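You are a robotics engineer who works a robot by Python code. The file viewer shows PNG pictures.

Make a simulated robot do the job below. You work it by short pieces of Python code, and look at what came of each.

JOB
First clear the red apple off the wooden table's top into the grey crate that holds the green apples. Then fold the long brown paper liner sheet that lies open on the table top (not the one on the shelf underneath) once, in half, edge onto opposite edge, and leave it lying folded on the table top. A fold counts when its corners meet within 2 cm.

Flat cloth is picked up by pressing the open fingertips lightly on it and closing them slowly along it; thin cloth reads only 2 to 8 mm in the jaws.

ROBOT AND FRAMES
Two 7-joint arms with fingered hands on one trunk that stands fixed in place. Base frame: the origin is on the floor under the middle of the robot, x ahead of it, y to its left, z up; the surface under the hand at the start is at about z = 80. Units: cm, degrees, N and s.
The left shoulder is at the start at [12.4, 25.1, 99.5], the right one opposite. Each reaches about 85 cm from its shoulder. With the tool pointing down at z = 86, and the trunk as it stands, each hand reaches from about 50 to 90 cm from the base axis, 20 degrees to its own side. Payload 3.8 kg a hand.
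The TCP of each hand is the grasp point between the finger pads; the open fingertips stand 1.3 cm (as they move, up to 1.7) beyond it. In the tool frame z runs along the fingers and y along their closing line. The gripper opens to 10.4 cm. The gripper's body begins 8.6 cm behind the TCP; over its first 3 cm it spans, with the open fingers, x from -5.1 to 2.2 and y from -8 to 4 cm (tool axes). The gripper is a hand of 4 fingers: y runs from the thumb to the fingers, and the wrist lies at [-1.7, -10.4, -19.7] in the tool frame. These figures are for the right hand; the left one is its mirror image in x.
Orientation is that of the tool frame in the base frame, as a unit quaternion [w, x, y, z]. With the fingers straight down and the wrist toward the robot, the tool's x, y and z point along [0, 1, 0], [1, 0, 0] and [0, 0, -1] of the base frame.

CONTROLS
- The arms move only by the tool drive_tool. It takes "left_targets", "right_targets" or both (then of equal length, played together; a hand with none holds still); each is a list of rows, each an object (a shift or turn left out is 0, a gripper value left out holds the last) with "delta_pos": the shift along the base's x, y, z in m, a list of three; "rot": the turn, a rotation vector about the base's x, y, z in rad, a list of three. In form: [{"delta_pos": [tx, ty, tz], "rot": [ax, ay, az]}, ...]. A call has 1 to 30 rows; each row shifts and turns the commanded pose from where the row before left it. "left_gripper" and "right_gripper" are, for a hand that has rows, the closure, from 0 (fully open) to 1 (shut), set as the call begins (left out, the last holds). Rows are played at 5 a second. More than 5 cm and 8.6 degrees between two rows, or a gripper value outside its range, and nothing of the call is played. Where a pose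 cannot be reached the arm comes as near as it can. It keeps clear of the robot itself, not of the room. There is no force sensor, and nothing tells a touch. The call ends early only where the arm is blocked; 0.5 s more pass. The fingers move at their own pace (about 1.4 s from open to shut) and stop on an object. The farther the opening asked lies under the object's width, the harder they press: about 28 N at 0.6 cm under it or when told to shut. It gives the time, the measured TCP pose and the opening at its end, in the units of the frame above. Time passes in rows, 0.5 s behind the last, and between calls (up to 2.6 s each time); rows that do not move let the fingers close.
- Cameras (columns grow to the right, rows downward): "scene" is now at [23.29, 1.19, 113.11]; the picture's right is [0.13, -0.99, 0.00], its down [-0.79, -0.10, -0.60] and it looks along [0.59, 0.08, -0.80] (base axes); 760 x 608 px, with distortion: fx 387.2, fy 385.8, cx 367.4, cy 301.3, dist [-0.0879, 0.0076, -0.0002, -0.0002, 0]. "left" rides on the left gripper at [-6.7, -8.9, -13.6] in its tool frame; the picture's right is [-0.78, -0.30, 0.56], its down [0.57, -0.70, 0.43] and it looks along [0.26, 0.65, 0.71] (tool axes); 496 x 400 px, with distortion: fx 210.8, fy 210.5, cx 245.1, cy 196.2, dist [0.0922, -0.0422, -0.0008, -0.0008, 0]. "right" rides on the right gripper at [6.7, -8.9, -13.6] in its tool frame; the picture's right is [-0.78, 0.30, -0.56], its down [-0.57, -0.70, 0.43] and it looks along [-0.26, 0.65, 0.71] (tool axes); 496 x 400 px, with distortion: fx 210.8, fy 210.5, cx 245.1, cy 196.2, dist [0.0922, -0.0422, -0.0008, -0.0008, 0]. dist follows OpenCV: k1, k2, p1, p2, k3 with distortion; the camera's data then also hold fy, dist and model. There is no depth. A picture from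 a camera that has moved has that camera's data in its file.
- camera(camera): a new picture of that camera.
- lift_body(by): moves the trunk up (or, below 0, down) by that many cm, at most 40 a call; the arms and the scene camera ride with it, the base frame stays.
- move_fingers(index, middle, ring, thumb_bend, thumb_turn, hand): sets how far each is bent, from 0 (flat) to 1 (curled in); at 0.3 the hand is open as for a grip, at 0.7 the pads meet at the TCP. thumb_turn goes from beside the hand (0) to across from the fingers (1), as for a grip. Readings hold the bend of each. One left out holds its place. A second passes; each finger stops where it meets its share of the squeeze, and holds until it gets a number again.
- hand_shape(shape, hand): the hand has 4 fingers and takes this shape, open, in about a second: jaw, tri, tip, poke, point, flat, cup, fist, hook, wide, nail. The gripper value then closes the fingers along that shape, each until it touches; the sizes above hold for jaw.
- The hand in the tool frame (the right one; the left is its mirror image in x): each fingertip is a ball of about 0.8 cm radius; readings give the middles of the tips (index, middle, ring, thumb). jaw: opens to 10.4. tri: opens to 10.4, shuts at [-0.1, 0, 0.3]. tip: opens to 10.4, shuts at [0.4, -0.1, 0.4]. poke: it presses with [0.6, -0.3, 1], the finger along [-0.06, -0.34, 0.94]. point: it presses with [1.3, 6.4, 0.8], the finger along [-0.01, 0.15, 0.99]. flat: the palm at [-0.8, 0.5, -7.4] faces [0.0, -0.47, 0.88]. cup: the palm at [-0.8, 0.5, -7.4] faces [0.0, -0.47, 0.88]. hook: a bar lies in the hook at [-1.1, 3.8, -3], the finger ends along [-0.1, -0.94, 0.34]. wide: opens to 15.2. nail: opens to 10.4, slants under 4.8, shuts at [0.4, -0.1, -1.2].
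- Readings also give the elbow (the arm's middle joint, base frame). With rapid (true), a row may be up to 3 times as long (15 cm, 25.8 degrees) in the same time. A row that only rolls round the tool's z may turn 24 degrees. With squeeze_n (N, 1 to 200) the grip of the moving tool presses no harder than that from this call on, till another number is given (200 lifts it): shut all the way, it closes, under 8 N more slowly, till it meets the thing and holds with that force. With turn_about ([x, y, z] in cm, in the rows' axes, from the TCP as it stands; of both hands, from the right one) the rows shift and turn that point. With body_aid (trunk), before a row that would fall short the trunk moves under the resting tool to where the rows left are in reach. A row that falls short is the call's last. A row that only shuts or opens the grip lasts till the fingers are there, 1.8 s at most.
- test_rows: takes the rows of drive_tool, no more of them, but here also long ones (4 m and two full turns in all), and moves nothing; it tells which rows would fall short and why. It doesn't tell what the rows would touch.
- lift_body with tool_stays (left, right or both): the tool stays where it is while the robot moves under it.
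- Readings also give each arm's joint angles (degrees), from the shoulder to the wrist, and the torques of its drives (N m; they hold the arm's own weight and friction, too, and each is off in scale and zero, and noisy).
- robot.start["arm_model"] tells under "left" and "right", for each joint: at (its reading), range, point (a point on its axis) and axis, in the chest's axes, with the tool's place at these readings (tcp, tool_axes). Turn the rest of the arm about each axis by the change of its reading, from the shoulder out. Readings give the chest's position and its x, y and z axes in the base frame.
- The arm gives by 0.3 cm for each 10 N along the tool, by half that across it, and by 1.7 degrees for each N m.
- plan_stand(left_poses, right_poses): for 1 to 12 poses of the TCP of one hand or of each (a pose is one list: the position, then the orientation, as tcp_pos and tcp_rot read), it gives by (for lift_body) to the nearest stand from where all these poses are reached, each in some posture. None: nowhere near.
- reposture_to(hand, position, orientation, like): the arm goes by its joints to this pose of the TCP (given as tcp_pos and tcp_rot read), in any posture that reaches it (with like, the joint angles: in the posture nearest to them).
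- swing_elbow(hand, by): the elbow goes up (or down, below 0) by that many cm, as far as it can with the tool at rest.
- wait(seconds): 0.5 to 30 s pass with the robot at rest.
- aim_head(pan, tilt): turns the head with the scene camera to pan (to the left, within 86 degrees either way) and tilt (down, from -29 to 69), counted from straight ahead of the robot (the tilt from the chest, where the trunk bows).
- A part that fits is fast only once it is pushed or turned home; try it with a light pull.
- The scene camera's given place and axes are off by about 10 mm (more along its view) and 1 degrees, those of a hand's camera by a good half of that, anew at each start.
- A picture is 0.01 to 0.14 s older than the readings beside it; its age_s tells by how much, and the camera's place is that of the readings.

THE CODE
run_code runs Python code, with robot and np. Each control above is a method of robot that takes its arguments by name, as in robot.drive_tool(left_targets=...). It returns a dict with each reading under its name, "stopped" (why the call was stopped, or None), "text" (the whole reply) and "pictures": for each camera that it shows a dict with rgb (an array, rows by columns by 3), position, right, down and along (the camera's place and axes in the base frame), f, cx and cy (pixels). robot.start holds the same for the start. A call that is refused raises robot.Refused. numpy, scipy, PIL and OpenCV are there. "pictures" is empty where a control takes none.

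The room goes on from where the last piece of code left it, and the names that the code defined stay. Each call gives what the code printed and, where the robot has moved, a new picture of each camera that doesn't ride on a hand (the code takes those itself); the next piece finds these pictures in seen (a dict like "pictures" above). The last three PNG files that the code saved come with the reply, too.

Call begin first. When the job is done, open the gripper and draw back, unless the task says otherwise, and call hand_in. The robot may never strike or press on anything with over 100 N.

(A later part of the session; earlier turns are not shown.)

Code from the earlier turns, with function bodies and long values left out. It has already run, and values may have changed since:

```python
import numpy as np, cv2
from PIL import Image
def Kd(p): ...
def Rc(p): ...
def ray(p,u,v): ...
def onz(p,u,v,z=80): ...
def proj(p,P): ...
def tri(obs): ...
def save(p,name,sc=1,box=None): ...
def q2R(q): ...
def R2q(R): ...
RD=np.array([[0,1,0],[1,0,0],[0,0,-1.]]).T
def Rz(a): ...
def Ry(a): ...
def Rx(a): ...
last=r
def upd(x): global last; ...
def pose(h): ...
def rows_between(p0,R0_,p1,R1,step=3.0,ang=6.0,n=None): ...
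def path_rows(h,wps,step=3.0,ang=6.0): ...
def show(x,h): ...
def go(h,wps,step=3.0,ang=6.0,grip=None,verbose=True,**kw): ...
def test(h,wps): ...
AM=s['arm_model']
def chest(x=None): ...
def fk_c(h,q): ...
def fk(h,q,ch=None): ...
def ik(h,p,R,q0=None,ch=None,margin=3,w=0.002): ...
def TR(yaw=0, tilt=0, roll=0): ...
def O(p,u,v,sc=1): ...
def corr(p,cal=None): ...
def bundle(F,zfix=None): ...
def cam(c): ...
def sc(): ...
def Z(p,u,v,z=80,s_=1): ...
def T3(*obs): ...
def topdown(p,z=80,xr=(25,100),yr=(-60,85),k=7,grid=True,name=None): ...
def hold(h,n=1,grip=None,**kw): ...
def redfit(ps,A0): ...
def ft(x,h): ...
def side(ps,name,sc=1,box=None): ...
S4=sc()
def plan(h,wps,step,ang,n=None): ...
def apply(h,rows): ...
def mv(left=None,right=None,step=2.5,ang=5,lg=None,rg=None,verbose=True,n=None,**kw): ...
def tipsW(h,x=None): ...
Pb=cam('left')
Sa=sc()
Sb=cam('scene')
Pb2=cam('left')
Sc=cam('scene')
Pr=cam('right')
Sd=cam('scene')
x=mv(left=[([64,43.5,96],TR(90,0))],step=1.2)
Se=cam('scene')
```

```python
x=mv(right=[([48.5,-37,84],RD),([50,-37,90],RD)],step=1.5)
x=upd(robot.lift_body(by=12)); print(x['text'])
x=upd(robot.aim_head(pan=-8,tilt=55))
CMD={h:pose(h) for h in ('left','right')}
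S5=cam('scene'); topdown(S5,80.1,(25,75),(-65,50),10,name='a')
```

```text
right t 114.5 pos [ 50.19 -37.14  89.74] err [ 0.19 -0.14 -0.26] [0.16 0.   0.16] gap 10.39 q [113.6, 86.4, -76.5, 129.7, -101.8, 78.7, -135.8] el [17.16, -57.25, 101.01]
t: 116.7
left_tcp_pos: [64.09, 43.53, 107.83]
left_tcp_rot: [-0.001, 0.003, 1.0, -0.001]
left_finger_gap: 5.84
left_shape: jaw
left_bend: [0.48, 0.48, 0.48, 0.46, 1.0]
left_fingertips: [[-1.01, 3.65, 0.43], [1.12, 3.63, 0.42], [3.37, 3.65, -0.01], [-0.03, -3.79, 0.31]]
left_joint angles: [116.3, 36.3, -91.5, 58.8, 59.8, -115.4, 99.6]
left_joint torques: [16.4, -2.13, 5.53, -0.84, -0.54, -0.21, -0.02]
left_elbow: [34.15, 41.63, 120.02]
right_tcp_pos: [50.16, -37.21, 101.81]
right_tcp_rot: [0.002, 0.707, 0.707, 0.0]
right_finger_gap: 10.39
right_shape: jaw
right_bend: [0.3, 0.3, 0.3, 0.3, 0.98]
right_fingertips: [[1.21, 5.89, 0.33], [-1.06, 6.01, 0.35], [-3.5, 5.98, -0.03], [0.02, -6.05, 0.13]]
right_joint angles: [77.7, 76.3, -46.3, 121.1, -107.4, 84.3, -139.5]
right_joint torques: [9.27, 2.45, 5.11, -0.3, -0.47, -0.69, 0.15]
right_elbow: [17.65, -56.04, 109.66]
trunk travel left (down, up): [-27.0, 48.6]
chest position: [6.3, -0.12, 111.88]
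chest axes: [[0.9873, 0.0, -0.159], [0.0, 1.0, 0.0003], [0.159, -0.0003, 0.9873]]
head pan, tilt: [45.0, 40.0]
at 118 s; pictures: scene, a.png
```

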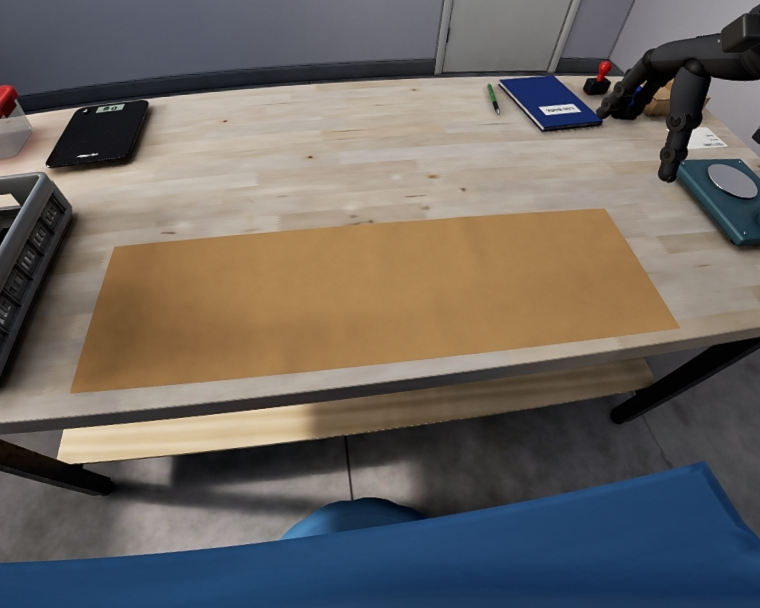

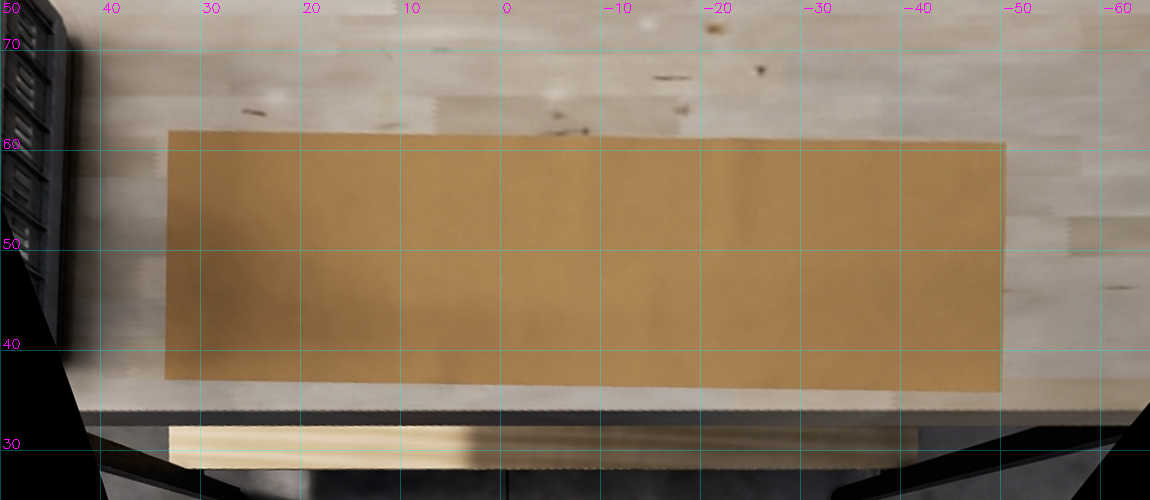

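```python
rng=np.random.default_rng(0)
def best_ik(h,p,R,ch=None,n=8,q0=None):
    rg=np.array(AM[h]['range'],float); out=[]
    seeds=[q0 if q0 is not None else last[h+'_joint angles']]+[rng.uniform(rg[:,0],rg[:,1]) for _ in range(n)]
    for sd in seeds:
        q,e,a=ik(h,np.array(p,float),R,sd,ch)
        if e<0.3 and a<1: out.append(q)
    return out
for yaw in (90,70,-90):
    print('right',yaw)
    test('right',[([48.3,-43.5,90],TR(yaw)),([48.3,-43.5,81],TR(yaw)),([48.3,-30,98],TR(yaw)),([48.5,-8,104],TR(yaw)),([49,10,98],TR(yaw)),([49,20,90],TR(yaw)),([49,26,86],TR(yaw)),([49,33,83],TR(yaw))])
```

```text
right 90
right hand would fall short: row 1, 2, 3, 4, 5, 6, 7, 8 (row 1: joint 7 at its end (1 is at the shoulder); short by 10.0 cm and 66.0 degrees; no clear posture reaches the last pose from here; it does with the tool turned by [21.0, -21.0, 0.0] degrees about the base axes; with body_aid the robot looks for a place from which the rows are in reach)
right fingertips at the last pose, as now bent (base frame): [[47.7, 39.0, 82.7], [50.0, 39.1, 82.6], [52.4, 39.1, 83.0], [48.9, 27.1, 82.9]]
right 70
right hand would fall short: row 1, 2, 3, 4, 5, 8 (row 1: joint 7 at its end (1 is at the shoulder); short by 9.1 cm and 47.0 degrees; no clear posture reaches the last pose from here; it does with the tool turned by [28.0, -10.0, 0.0] degrees about the base axes; with body_aid the robot looks for a place from which the rows are in reach)
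right fingertips at the last pose, as now bent (base frame): [[49.8, 39.0, 82.7], [52.0, 38.3, 82.6], [54.3, 37.5, 83.0], [46.9, 27.4, 82.9]]
right -90
right hand would fall short: row 5, 6, 7, 8 (row 5: joint 2, 6 at its end (1 is at the shoulder); short by 3.2 cm and 0.0 degrees; no clear posture reaches the last pose from here; with body_aid the robot looks for a place from which the rows are in reach)
right fingertips at the last pose, as now bent (base frame): [[50.1, 27.2, 82.7], [47.8, 27.1, 82.6], [45.4, 27.1, 83.0], [48.9, 39.1, 82.9]]
at 118 s; pictures: scene
```

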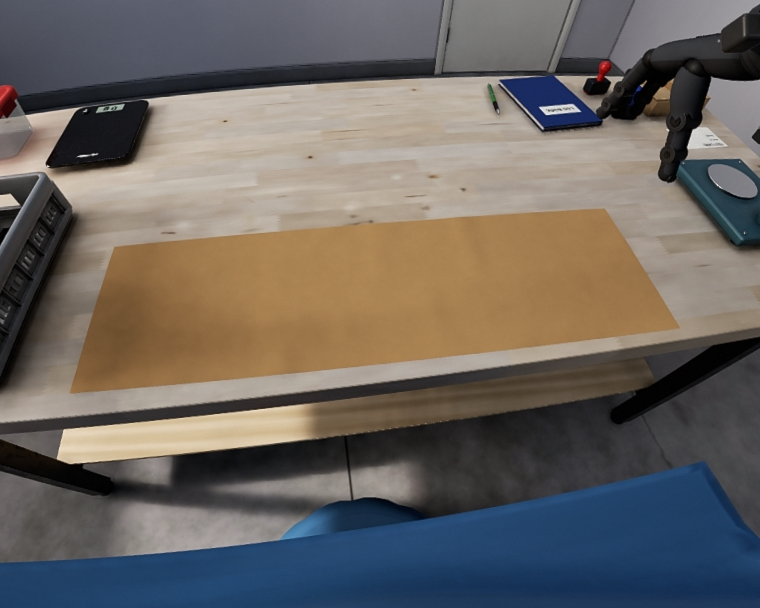

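```python
import time
t0=time.time()
def listsol(h,p,R,n=10,ch=None):
    so=best_ik(h,p,R,ch,n)
    for q in so:
        pts=fk(h,q,ch)[2]; print('   ',np.round(q),'elbow',np.round(pts[3]),'wrist',np.round(pts[5]))
    return so
for p,R,nm in (([48.3,-43.5,81],TR(90),'start90'),([48.5,-8,104],TR(90),'mid90'),([49,20,86],TR(90),'end90')):
    print(nm); listsol('right',p,R,10)
print(time.time()-t0)
```

```text
start90
    [ 120.   15.  144.   77. -120.  -78. -159.] elbow [ 37. -35. 120.] wrist [ 50. -54. 101.]
    [ 111.    6.  128.   77. -103.  -91. -165.] elbow [ 39. -31. 116.] wrist [ 50. -54. 101.]
    [-63. 116.  41.  77. -32.  64.  75.] elbow [ 23. -54. 114.] wrist [ 50. -54. 101.]
    [  38.   43.    1.   77. -102.  112.   95.] elbow [ 22. -47.  92.] wrist [ 50. -54. 101.]
    [ -50.  142.   -7.   77. -159.  -61. -139.] elbow [ 31. -45. 122.] wrist [ 50. -54. 101.]
    [ -51.  144.   -9.   77. -156.  -62. -140.] elbow [ 31. -45. 122.] wrist [ 50. -54. 101.]
    [ 42.  56. -20.  77.  96. -97. -84.] elbow [ 20. -51.  97.] wrist [ 50. -54. 101.]
mid90
    [-49. 144.  68. 100. -42.  54. 139.] elbow [ 32. -42. 125.] wrist [ 50. -18. 124.]
    [ 127.   37. -107.   99.  -46.   57.  141.] elbow [ 32. -42. 124.] wrist [ 50. -18. 124.]
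    [-53. 143.  73. 100. -46.  57. 142.] elbow [ 32. -42. 124.] wrist [ 50. -18. 124.]
    [  73.   14.  -26.  100.   82. -112.  -21.] elbow [ 37. -32. 100.] wrist [ 50. -18. 124.]
    [  73.   14.  -26.  100.   82. -112.  -21.] elbow [ 37. -32. 100.] wrist [ 50. -18. 124.]
    [ 152.   22. -144.   99.   -2.   45.  108.] elbow [ 28. -36. 135.] wrist [ 50. -18. 124.]
end90
    [ 62. -20. -44.  65.  48. -84. -33.] elbow [ 33. -12.  96.] wrist [ 51.  10. 106.]
    [ 106.  -11. -114.   65.  -53.   37.  149.] elbow [ 39. -16. 114.] wrist [ 51.  10. 106.]
    [  62.  -20.  -44.   65. -132.   84.  147.] elbow [ 33. -12.  96.] wrist [ 51.  10. 106.]
7.01810359954834
at 118 s; pictures: none, as the robot has not moved
```

```python
Rm=TR(-90,-1)
x=mv(left=[([55,35,103],TR(30,5))],right=[([48.3,-43,92],Rm),([48.3,-43,82.5],Rm)],step=2.5,ang=6,rg=0)
upd(robot.aim_head(pan=-35,tilt=50))
base=np.array(x['right_joint torques']); print(base)
for z in (81.7,81.4,81.25,81.1):
    x=mv(right=[([48.3,-43,z],Rm)],verbose=False,step=0.5)
    print(round(z,2),np.array(x['right_tcp_pos'])-CMD['right'][0],tipsW('right')[:,2],x['right_joint torques'])
print(tipsW('right'))
save(cam('right'),'a',2)
```

```text
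left t 122.7 pos [ 55.04  34.92 102.88] err [ 0.04 -0.08 -0.12] [0.16 0.01 0.1 ] gap 5.84 q [122.4, 63.1, -99.4, 117.4, 62.9, -90.3, 81.9] el [23.87, 52.45, 117.95]
right t 122.7 pos [ 48.15 -43.02  82.36] err [-0.15 -0.02 -0.14] [-0.08 -0.12  0.11] gap 10.39 q [93.5, 63.1, -100.4, 110.5, -121.7, 103.9, -41.6] el [24.61, -52.62, 109.62]
[10.69  0.84  4.38  0.03 -0.84  0.55  0.17]
81.7 [-0.17 -0.08 -0.1 ] [81.18 81.15 81.53 81.57] [10.97, 0.38, 4.55, 0.0, -0.78, 0.55, 0.17]
81.4 [-0.02  0.09 -0.1 ] [80.89 80.86 81.24 81.25] [10.67, 1.01, 4.19, 0.35, -0.58, 0.41, 0.04]
81.25 [-0.15  0.18  0.05] [80.93 80.82 81.28 81.22] [9.8, 0.44, 3.28, 0.35, 0.04, 0.33, 0.13]
81.1 [-0.14  0.15  0.17] [80.92 80.81 81.26 81.16] [8.69, 0.36, 3.02, 0.04, 0.3, -0.15, 0.15]
[[ 49.39 -48.73  80.92]
 [ 47.09 -48.98  80.81]
 [ 44.68 -48.84  81.26]
 [ 48.16 -36.8   81.16]]
at 127 s; pictures: scene, a.png
```

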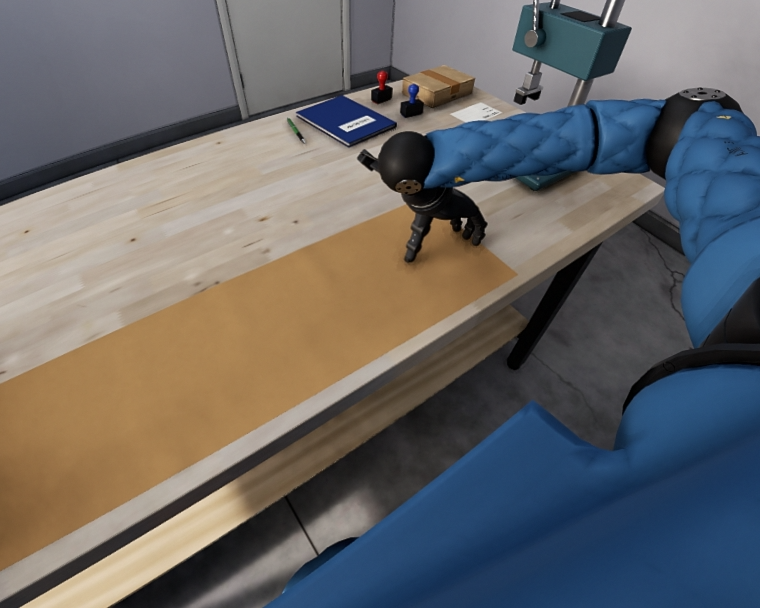

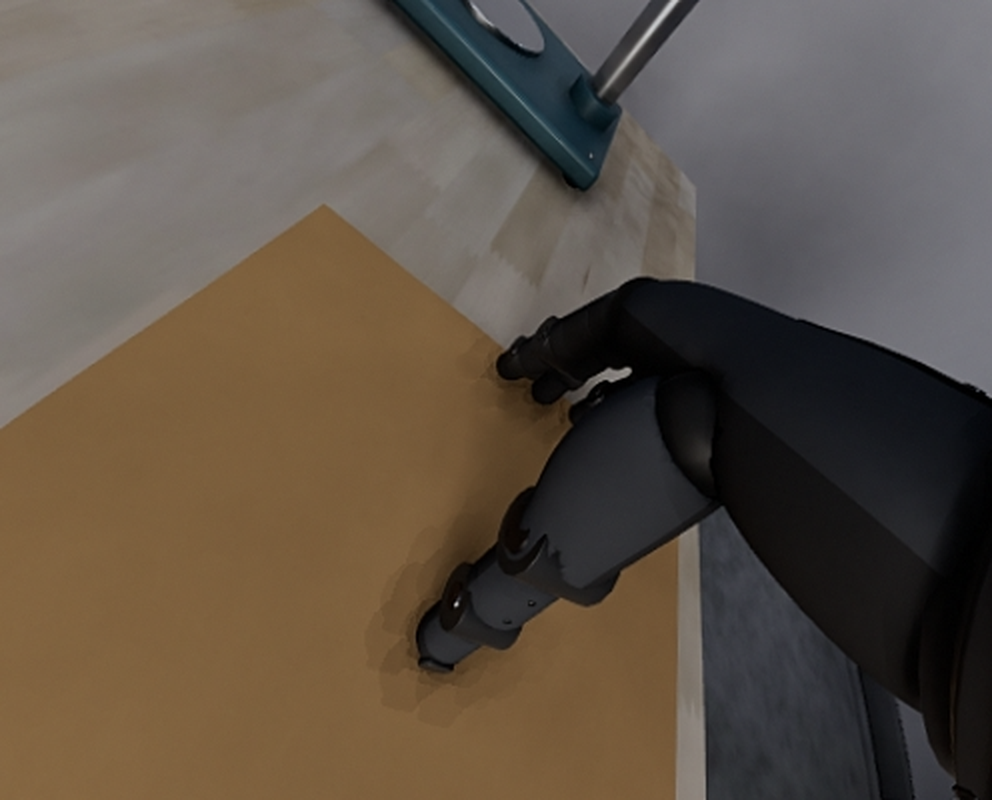

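```python
Rm=TR(-90,0.8)
x=mv(right=[([48.3,-43,81.05],Rm)],step=0.5); print(tipsW('right')[:,2],x['right_joint torques'])
ims=[]
for g in (0.07,0.14,0.22):
    x=hold('right',2,grip=g,squeeze_n=200); print(g,x['right_finger_gap'],tipsW('right')[:,1:].T,x['right_joint torques'])
    ims.append(cam('right'))
side(ims,'a',1)
save(cam('scene'),'b',4,(330,160,550,320))
```

```text
right t 127.5 pos [ 48.22 -43.    81.16] err [-0.08  0.    0.11] [-0.35 -0.23  0.23] gap 10.39 q [92.0, 61.7, -101.5, 109.9, -124.0, 104.0, -40.1] el [25.23, -52.09, 109.41]
[80.95 80.9  81.3  80.91] [9.36, 0.24, 3.49, 0.32, -0.18, -0.15, 0.16]
0.07 8.84 [[-47.52 -47.94 -47.54 -38.62]
 [ 80.82  80.9   81.29  80.85]] [7.81, -0.02, 2.65, 0.1, 0.22, -0.11, 0.1]
0.14 9.13 [[-48.16 -48.12 -48.19 -37.54]
 [ 80.89  80.84  81.25  80.89]] [9.07, 0.59, 3.01, 0.13, -0.1, 0.2, 0.1]
0.22 2.39 [[-44.47 -44.54 -45.88 -42.32]
 [ 80.93  81.03  81.25  81.38]] [8.94, 0.37, 3.44, 0.38, 0.19, -0.15, -0.02]
at 132 s; pictures: scene, a.png, b.png
```

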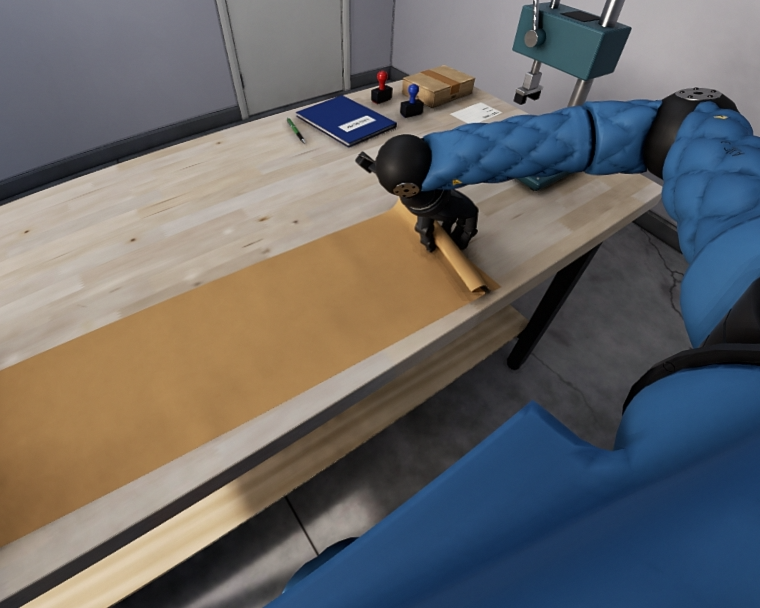

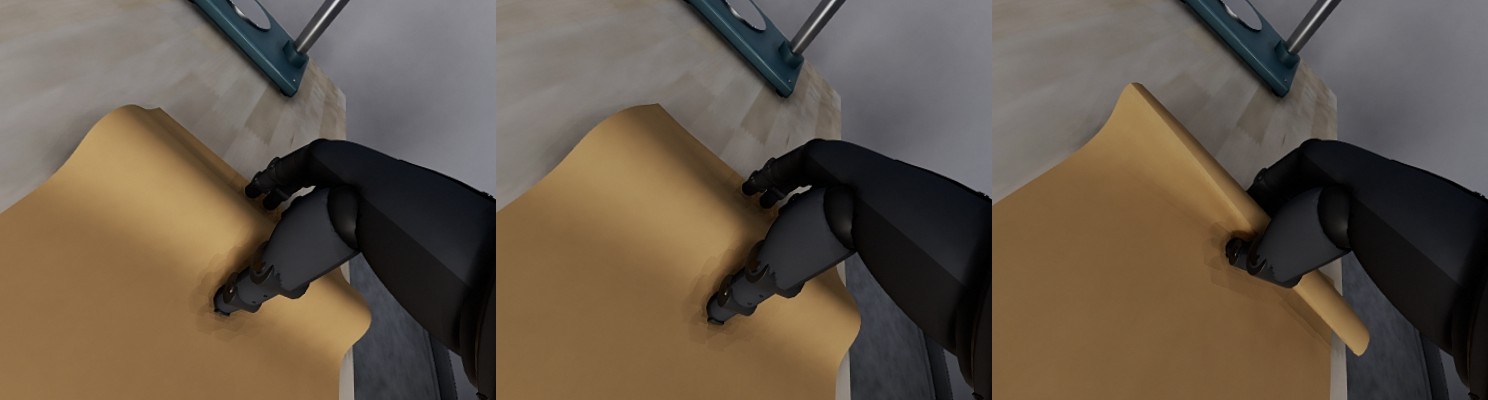

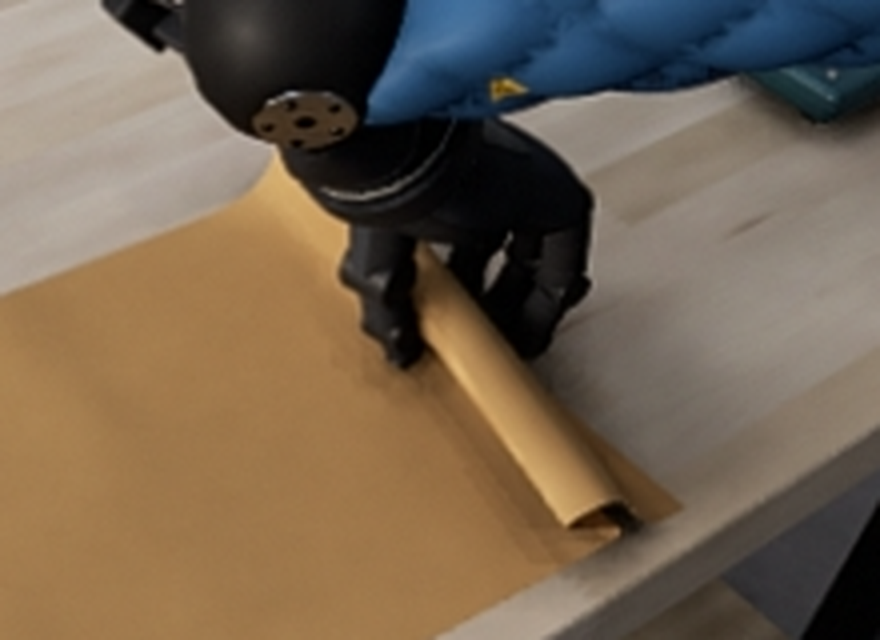

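```python
x=mv(right=[([48.3,-43,81.3],Rm)],step=0.5,verbose=False)
x=hold('right',5,grip=0); ft(x,'right')
Pa=cam('right')
x=mv(right=[([48.3,-43,88],Rm)],step=1.2)
Pb=cam('right')
side([Pa,Pb],'a',1.5)
save(cam('scene'),'b',4,(330,160,550,320))
```

```text
tips [[1.2, 5.8, 0.29], [-1.05, 5.95, 0.4], [-3.41, 5.88, 0.06], [0.0, -6.08, 0.1]] bend [0.31, 0.3, 0.3, 0.35, 0.98] gap 9.69
right t 136.9 pos [ 48.15 -42.84  87.9 ] err [-0.15  0.16 -0.1 ] [-0.   -0.23  0.23] gap 9.69 q [98.3, 64.0, -97.0, 113.2, -118.9, 111.3, -44.1] el [24.49, -52.75, 111.38]
at 139 s; pictures: scene, a.png, b.png
```

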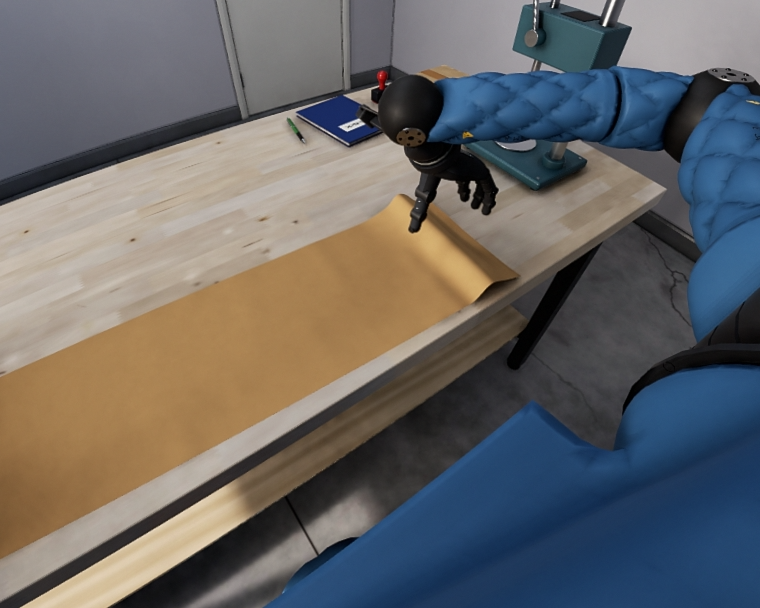

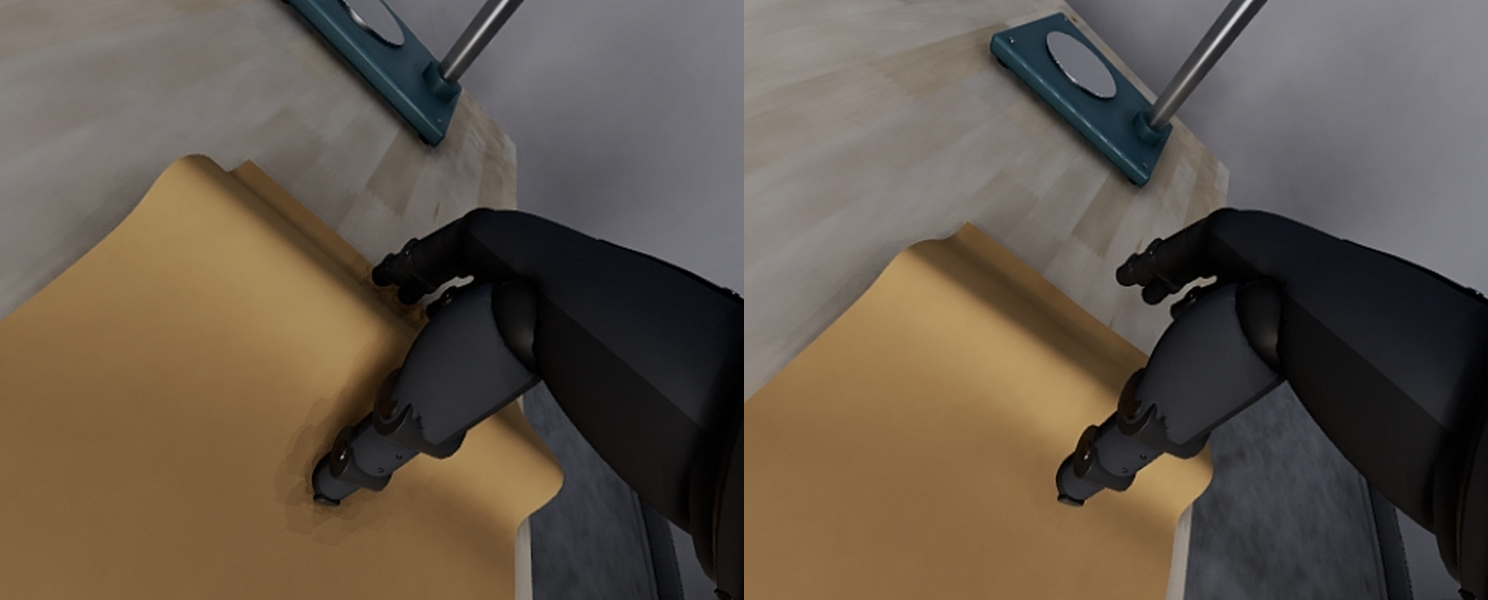

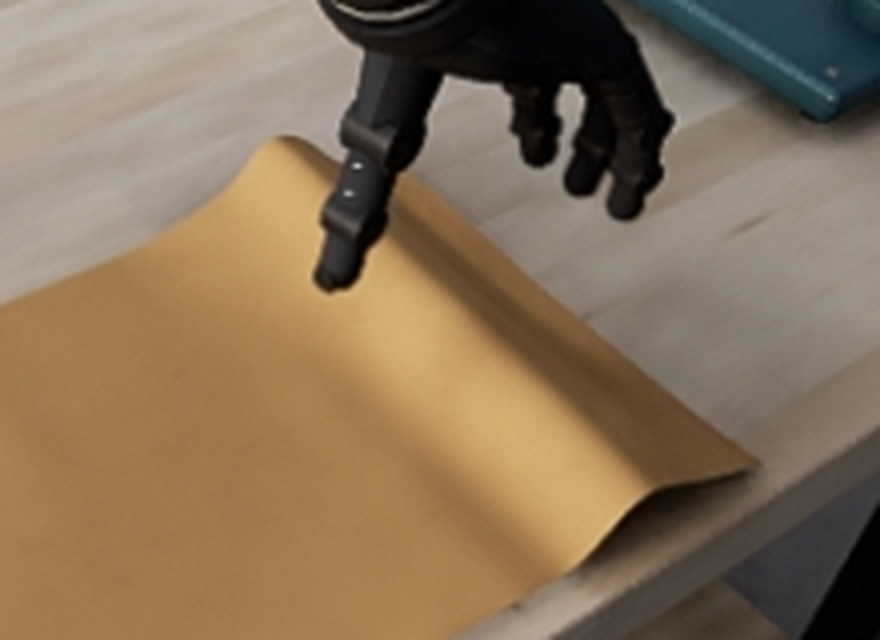

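```python
def warp(p,P,shape):
    q=corr(p); c=(P-q['position'])@Rc(q); K,d=Kd(q)
    a=c[:,0]/c[:,2]; b=c[:,1]/c[:,2]; r2=a*a+b*b; g=1+d[0]*r2+d[1]*r2*r2
    u=K[0,0]*(a*g+2*d[2]*a*b+d[3]*(r2+2*a*a))+K[0,2]; v=K[1,1]*(b*g+d[2]*(r2+2*b*b)+2*d[3]*a*b)+K[1,2]
    bad=(c[:,2]<=0)|(r2>2.6); u[bad]=-9; v[bad]=-9
    return cv2.remap(p['rgb'],u.reshape(shape).astype('f4'),v.reshape(shape).astype('f4'),cv2.INTER_CUBIC)
def sideview(p,x0,yr,zr=(77,90),k=30,slope=0,st=2):
    ys=yr[1]-np.arange(int((yr[1]-yr[0])*k))/k; zs=zr[1]-np.arange(int((zr[1]-zr[0])*k))/k
    Zz,Y=np.meshgrid(zs,ys,indexing='ij'); P=np.c_[x0+slope*(Y.ravel()-np.mean(yr)),Y.ravel(),Zz.ravel()]
    im=warp(p,P,Y.shape); ov=im.copy()
    for zv in range(int(np.ceil(zr[0]/st))*st,int(zr[1])+1,st):
        i=int(round((zr[1]-zv)*k)); cv2.line(ov,(0,i),(im.shape[1],i),(0,255,255),1)
        for o in (im,ov): cv2.putText(o,str(zv),(2,i-2),0,0.45,(255,0,255),1)
    for yv in range(int(np.ceil(yr[0]/st))*st,int(yr[1])+1,st):
        j=int(round((yr[1]-yv)*k)); cv2.line(ov,(j,0),(j,im.shape[0]),(0,255,255),1)
        for o in (im,ov): cv2.putText(o,str(yv),(j+2,12),0,0.45,(255,0,255),1)
    return cv2.addWeighted(im,0.7,ov,0.3,0)
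def stack(ims,name): 
    w=max(i.shape[1] for i in ims)
    Image.fromarray(np.vstack([np.pad(i,((0,4),(0,w-i.shape[1]),(0,0))) for i in ims])).save(name+'.png')
x=mv(right=[([50,-46,94],TR(-60,10))],step=2.5)
Sx=cam('scene'); Pr=cam('right')
topdown(Sx,80.1,(28,68),(-60,-10),20,name='a')
stack([sideview(Sx,60.7,(-58,-22),(77,86)),sideview(Pr,60.7,(-58,-22),(77,86)),sideview(Sx,35.8,(-58,-22),(77,86))],'b')
save(Pr,'c',2)
```

```text
right t 143.0 pos [ 49.86 -46.06  93.83] err [-0.14 -0.06 -0.17] [-0.17  0.27  0.11] gap 9.69 q [105.3, 74.2, -97.6, 122.9, -134.4, 102.0, -75.6] el [19.48, -55.61, 112.92]
at 145 s; pictures: scene, a.png, b.png, c.png
```

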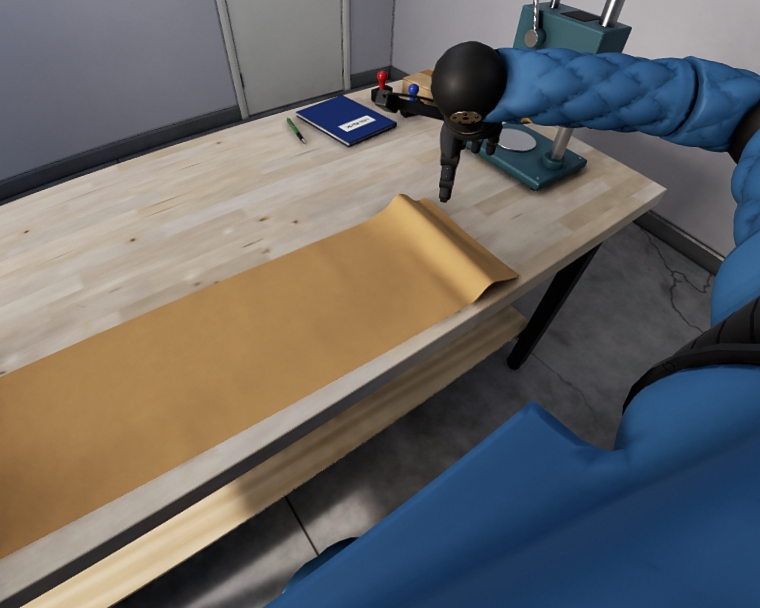

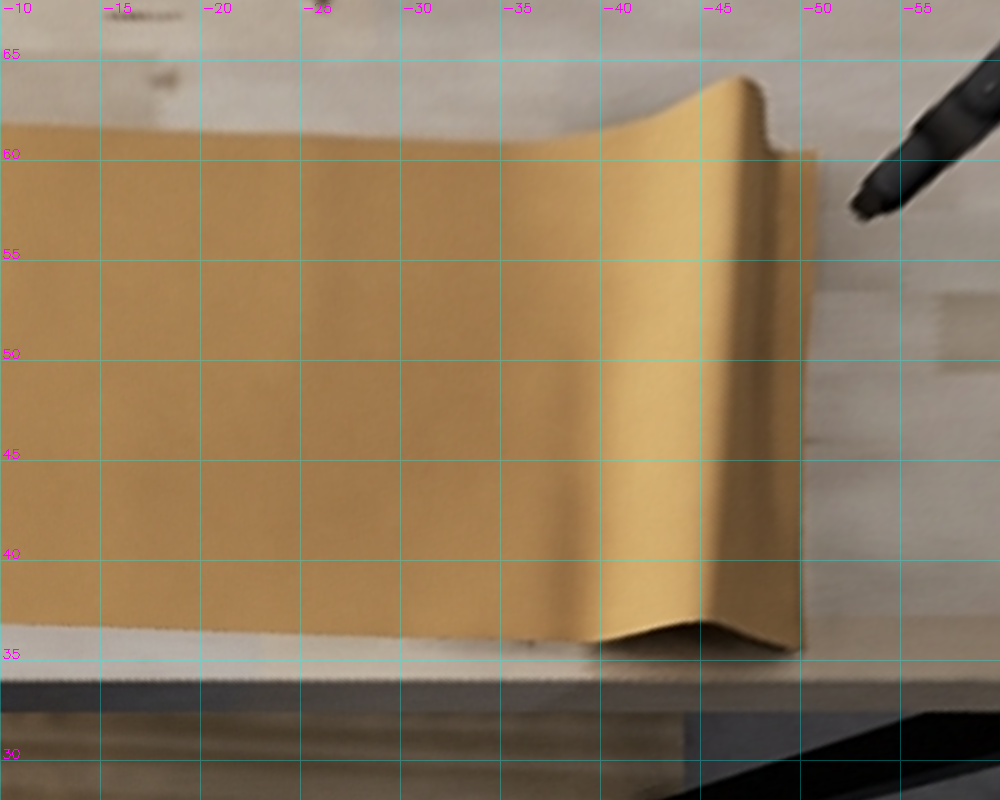

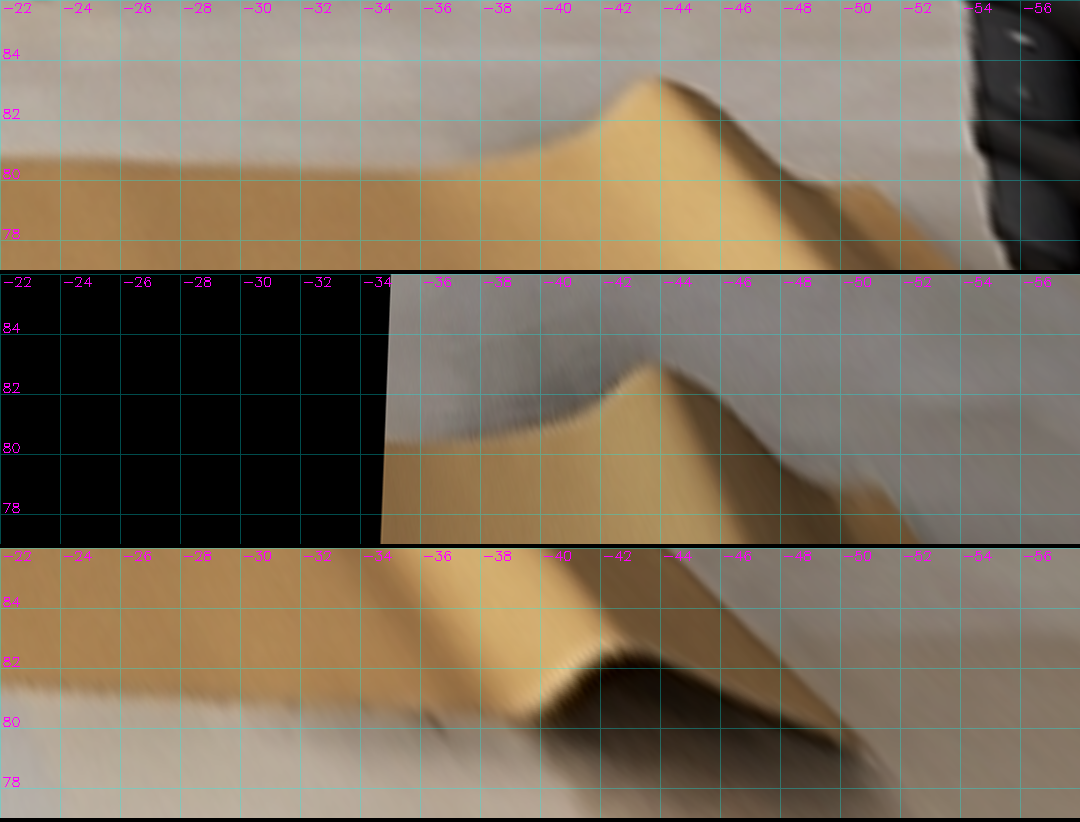

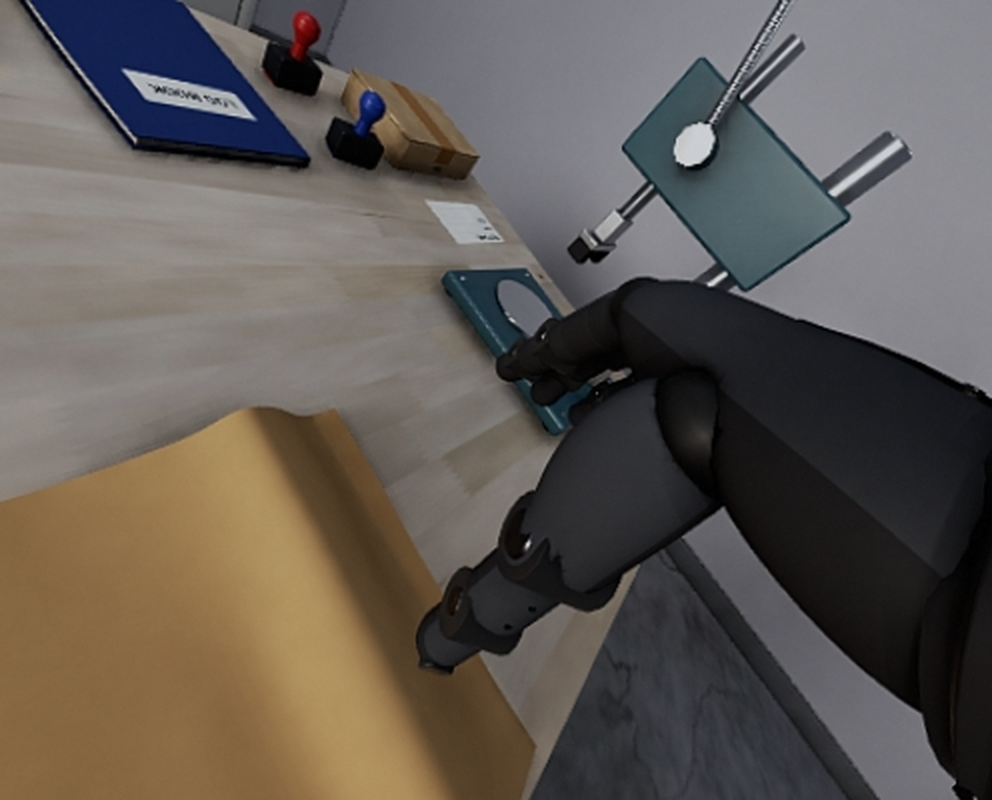

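```python
Rp=TR(0,0.8)
x=mv(right=[([48,-43,88],Rp),([48,-43,85],Rp)],step=2,ang=7)
x=mv(right=[([48,-43.3,82.5],Rp)],step=0.5); Sa=cam('scene'); Pa=cam('right')
x=mv(right=[([48,-43.8,81.15],Rp)],step=0.3); print(tipsW('right')[:,2],x['right_joint torques'])
x=upd(robot.wait(seconds=1.5))
Sb=cam('scene'); Pb=cam('right')
x=mv(right=[([48,-43.8,88],Rp)],step=1.2)
Sc=cam('scene'); Pc=cam('right')
side([Sa,Sb,Sc],'a',2.5,(340,160,550,330)); side([Pa,Pb,Pc],'b',1)
```

```text
right t 149.7 pos [ 47.95 -42.99  84.93] err [-0.05  0.01 -0.07] [ 0.08  0.23 -0.08] gap 9.69 q [95.2, 90.0, -100.1, 120.7, -122.7, 47.6, -136.2] el [10.52, -57.22, 110.93]
right t 151.6 pos [ 47.82 -43.28  82.43] err [-0.18  0.02 -0.07] [ 0.16  0.31 -0.08] gap 9.69 q [92.3, 89.0, -101.8, 119.0, -126.4, 43.9, -133.9] el [11.15, -57.2, 110.51]
right t 154.4 pos [ 47.9  -43.69  81.21] err [-0.1   0.11  0.06] [ 0.08  0.07 -0.08] gap 9.69 q [90.8, 88.7, -102.6, 117.6, -128.0, 41.5, -133.2] el [11.29, -56.99, 110.75]
[81.   80.88 81.22 81.03] [5.97, 1.41, 4.27, 0.01, -0.46, -0.61, 0.19]
right t 159.4 pos [ 47.8  -43.73  87.86] err [-0.2   0.07 -0.14] [ 0.08  0.23 -0.08] gap 9.69 q [95.6, 91.7, -94.8, 121.0, -116.7, 51.4, -141.1] el [9.49, -57.36, 111.7]
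at 161 s; pictures: scene, a.png, b.png
```

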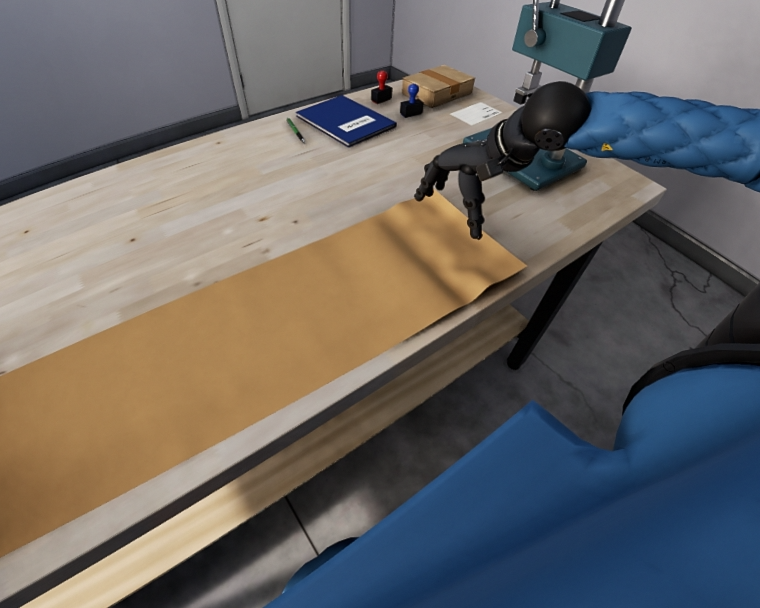

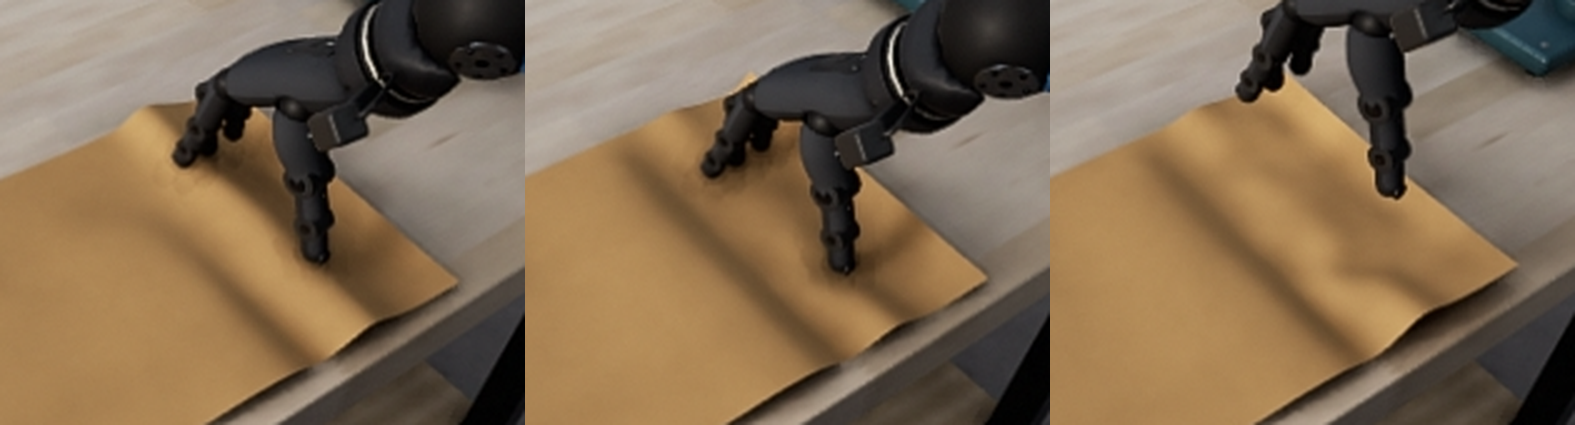

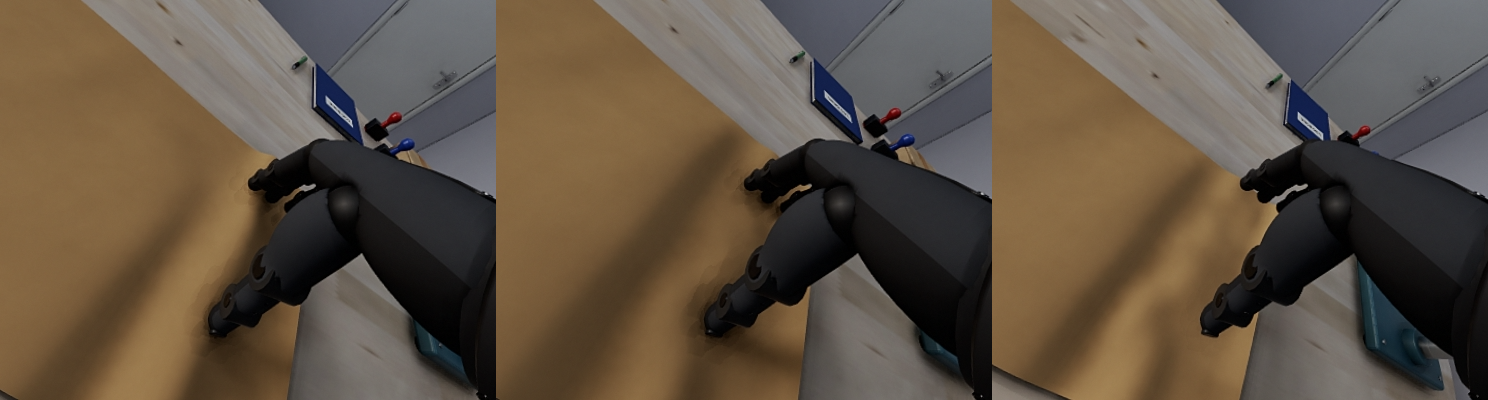

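```python
def press(h,xy,R,z=81.15,zup=84.5,z1=82.6):
    mv(**{h:[([xy[0],xy[1],zup],R)]},step=2,ang=7,verbose=False)
    mv(**{h:[([xy[0],xy[1],z1],R)]},step=1,verbose=False)
    x=mv(**{h:[([xy[0],xy[1],z],R)]},step=0.4,verbose=False)
    print(xy,tipsW(h)[:,2],x[h+'_joint torques'])
    mv(**{h:[([xy[0],xy[1],zup],R)]},step=1.5,verbose=False)
press('right',(43.3,-43.3),Rp)
press('right',(53,-43),Rp)
x=mv(right=[([50,-46,94],TR(-40,10))],step=2.5,ang=7)
Sx=cam('scene'); Pr=cam('right')
topdown(Sx,80.1,(28,68),(-60,-10),20,name='a')
stack([sideview(Sx,60.4,(-58,-22),(77,86),slope=0.035),sideview(Sx,35.7,(-58,-22),(77,86),slope=0.035)],'b')
```

```text
(43.3, -43.3) [81.06 80.94 81.27 81.07] [3.94, 1.74, 3.75, 0.64, -0.3, -0.56, 0.17]
(53, -43) [80.91 80.79 81.12 80.94] [7.53, 1.55, 4.44, -0.11, -0.41, -0.54, 0.14]
right t 176.0 pos [ 49.87 -46.05  93.9 ] err [-0.13 -0.05 -0.1 ] [ 0.01 -0.03 -0.11] gap 9.69 q [95.4, 83.4, -87.2, 126.8, -137.6, 85.0, -94.2] el [14.24, -56.82, 111.73]
at 178 s; pictures: scene, a.png, b.png
```

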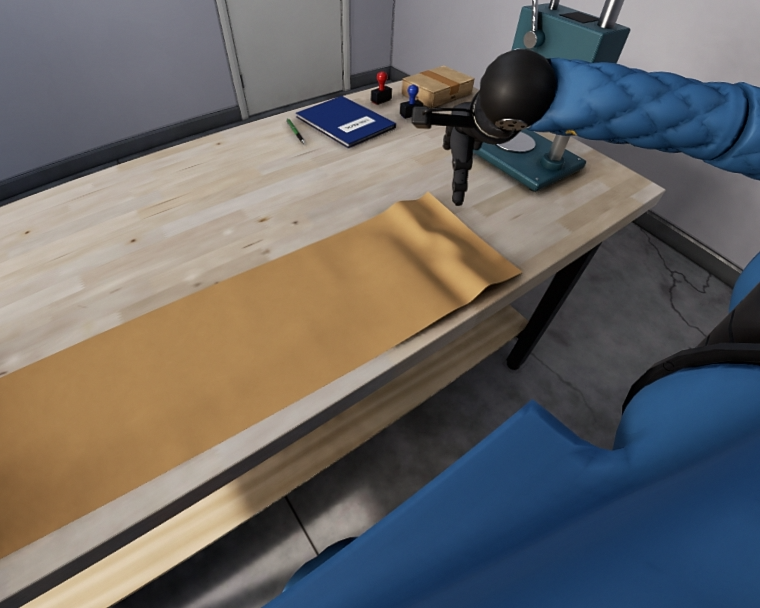

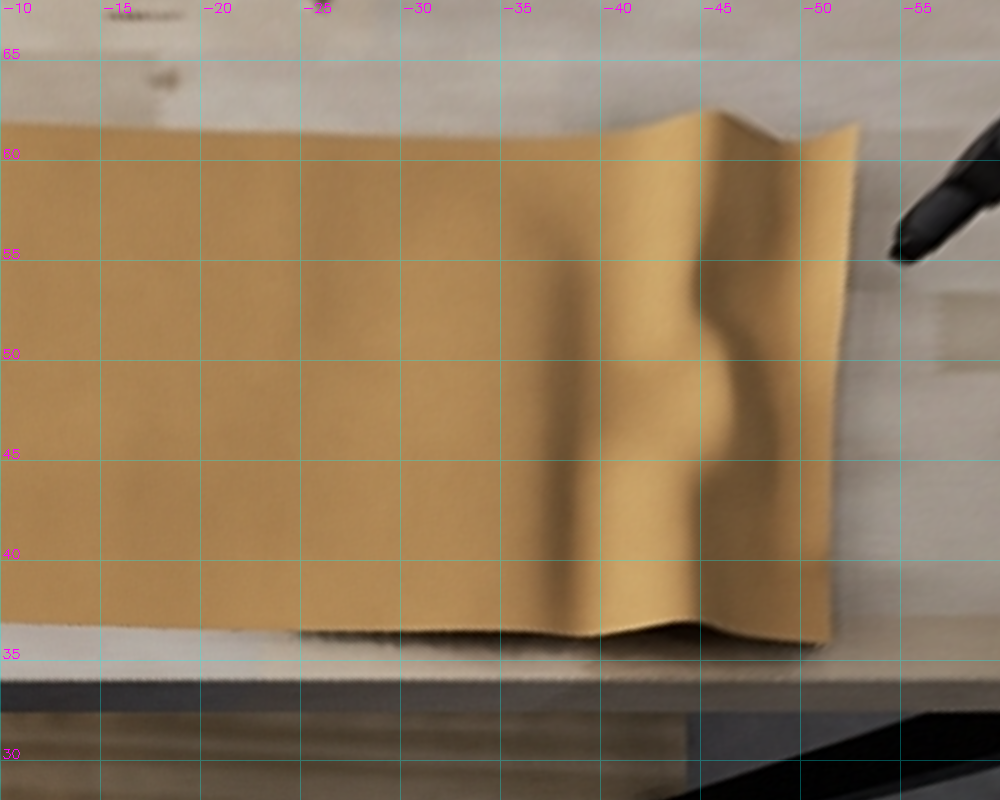

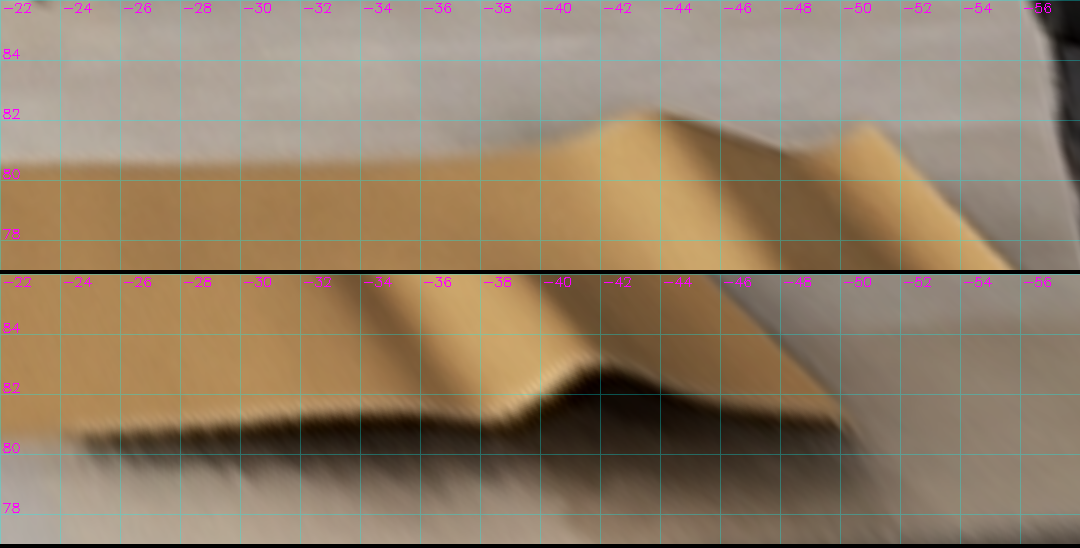

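```python
def RP(th,ph=90,yaw=0):
    th,ph=np.radians([th,ph]); e=np.array([0,np.cos(th),-np.sin(th)]); n=np.array([0,np.sin(th),np.cos(th)])
    z=np.cos(ph)*np.array([1,0,0])+np.sin(ph)*e; return Rz(yaw)@np.array([np.cross(n,z),n,z]).T
for ph in (45,60,75,90):
    for th in (115,135):
        out=[]
        for y in (10,15,20,25,30):
            o=robot.plan_stand(right_poses=[[48,-52,84]+R2q(RP(40,ph)),[49,-20,98]+R2q(RP(100,ph)),[50.5,y,83.5]+R2q(RP(th,ph))])
            out.append(o.get('by'))
        print(ph,th,out)
```

```text
45 115 [-20.0, -20.0, -20.0, None, None]
45 135 [-20.0, -20.0, None, None, None]
60 115 [-20.0, -20.0, -20.0, None, None]
60 135 [-20.0, -20.0, None, None, None]
75 115 [-20.0, -20.0, None, None, None]
75 135 [-20.0, None, None, None, None]
90 115 [None, None, None, None, None]
90 135 [None, None, None, None, None]
at 195 s; pictures: scene
```

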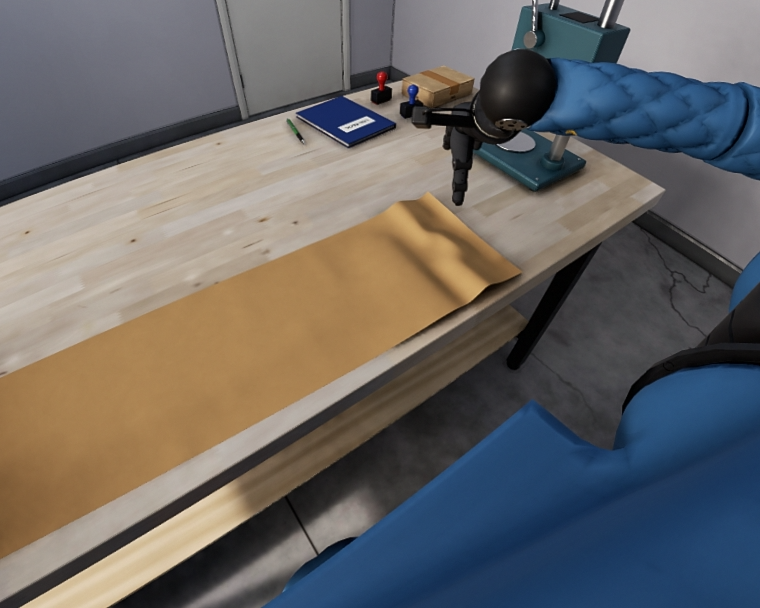

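```python
def ps(h,*poses): return robot.plan_stand(**{h+'_poses':[list(map(float,p))+R2q(R) for p,R in poses]}).get('by')
for ph in (45,60,75,90):
    print('phi',ph,'start',[ps('right',([48,-52,84],RP(th,ph))) for th in (40,55)],'mid',[ps('right',([49,y,98],RP(th,ph))) for y,th in ((-20,100),(-10,115))],
      'end',[ps('right',([50,y,83.5],RP(125,ph))) for y in (0,5,10,15)])
```

```text
phi 45 start [-20.0, -20.0] mid [0.0, 0.0] end [0.0, 0.0, 0.0, -10.0]
phi 60 start [-20.0, -20.0] mid [0.0, 0.0] end [0.0, 0.0, -10.0, -20.0]
phi 75 start [-20.0, -20.0] mid [0.0, 0.0] end [0.0, -10.0, -20.0, -20.0]
phi 90 start [None, -20.0] mid [0.0, 0.0] end [-10.0, -20.0, -20.0, -20.0]
at 210 s; pictures: scene
```

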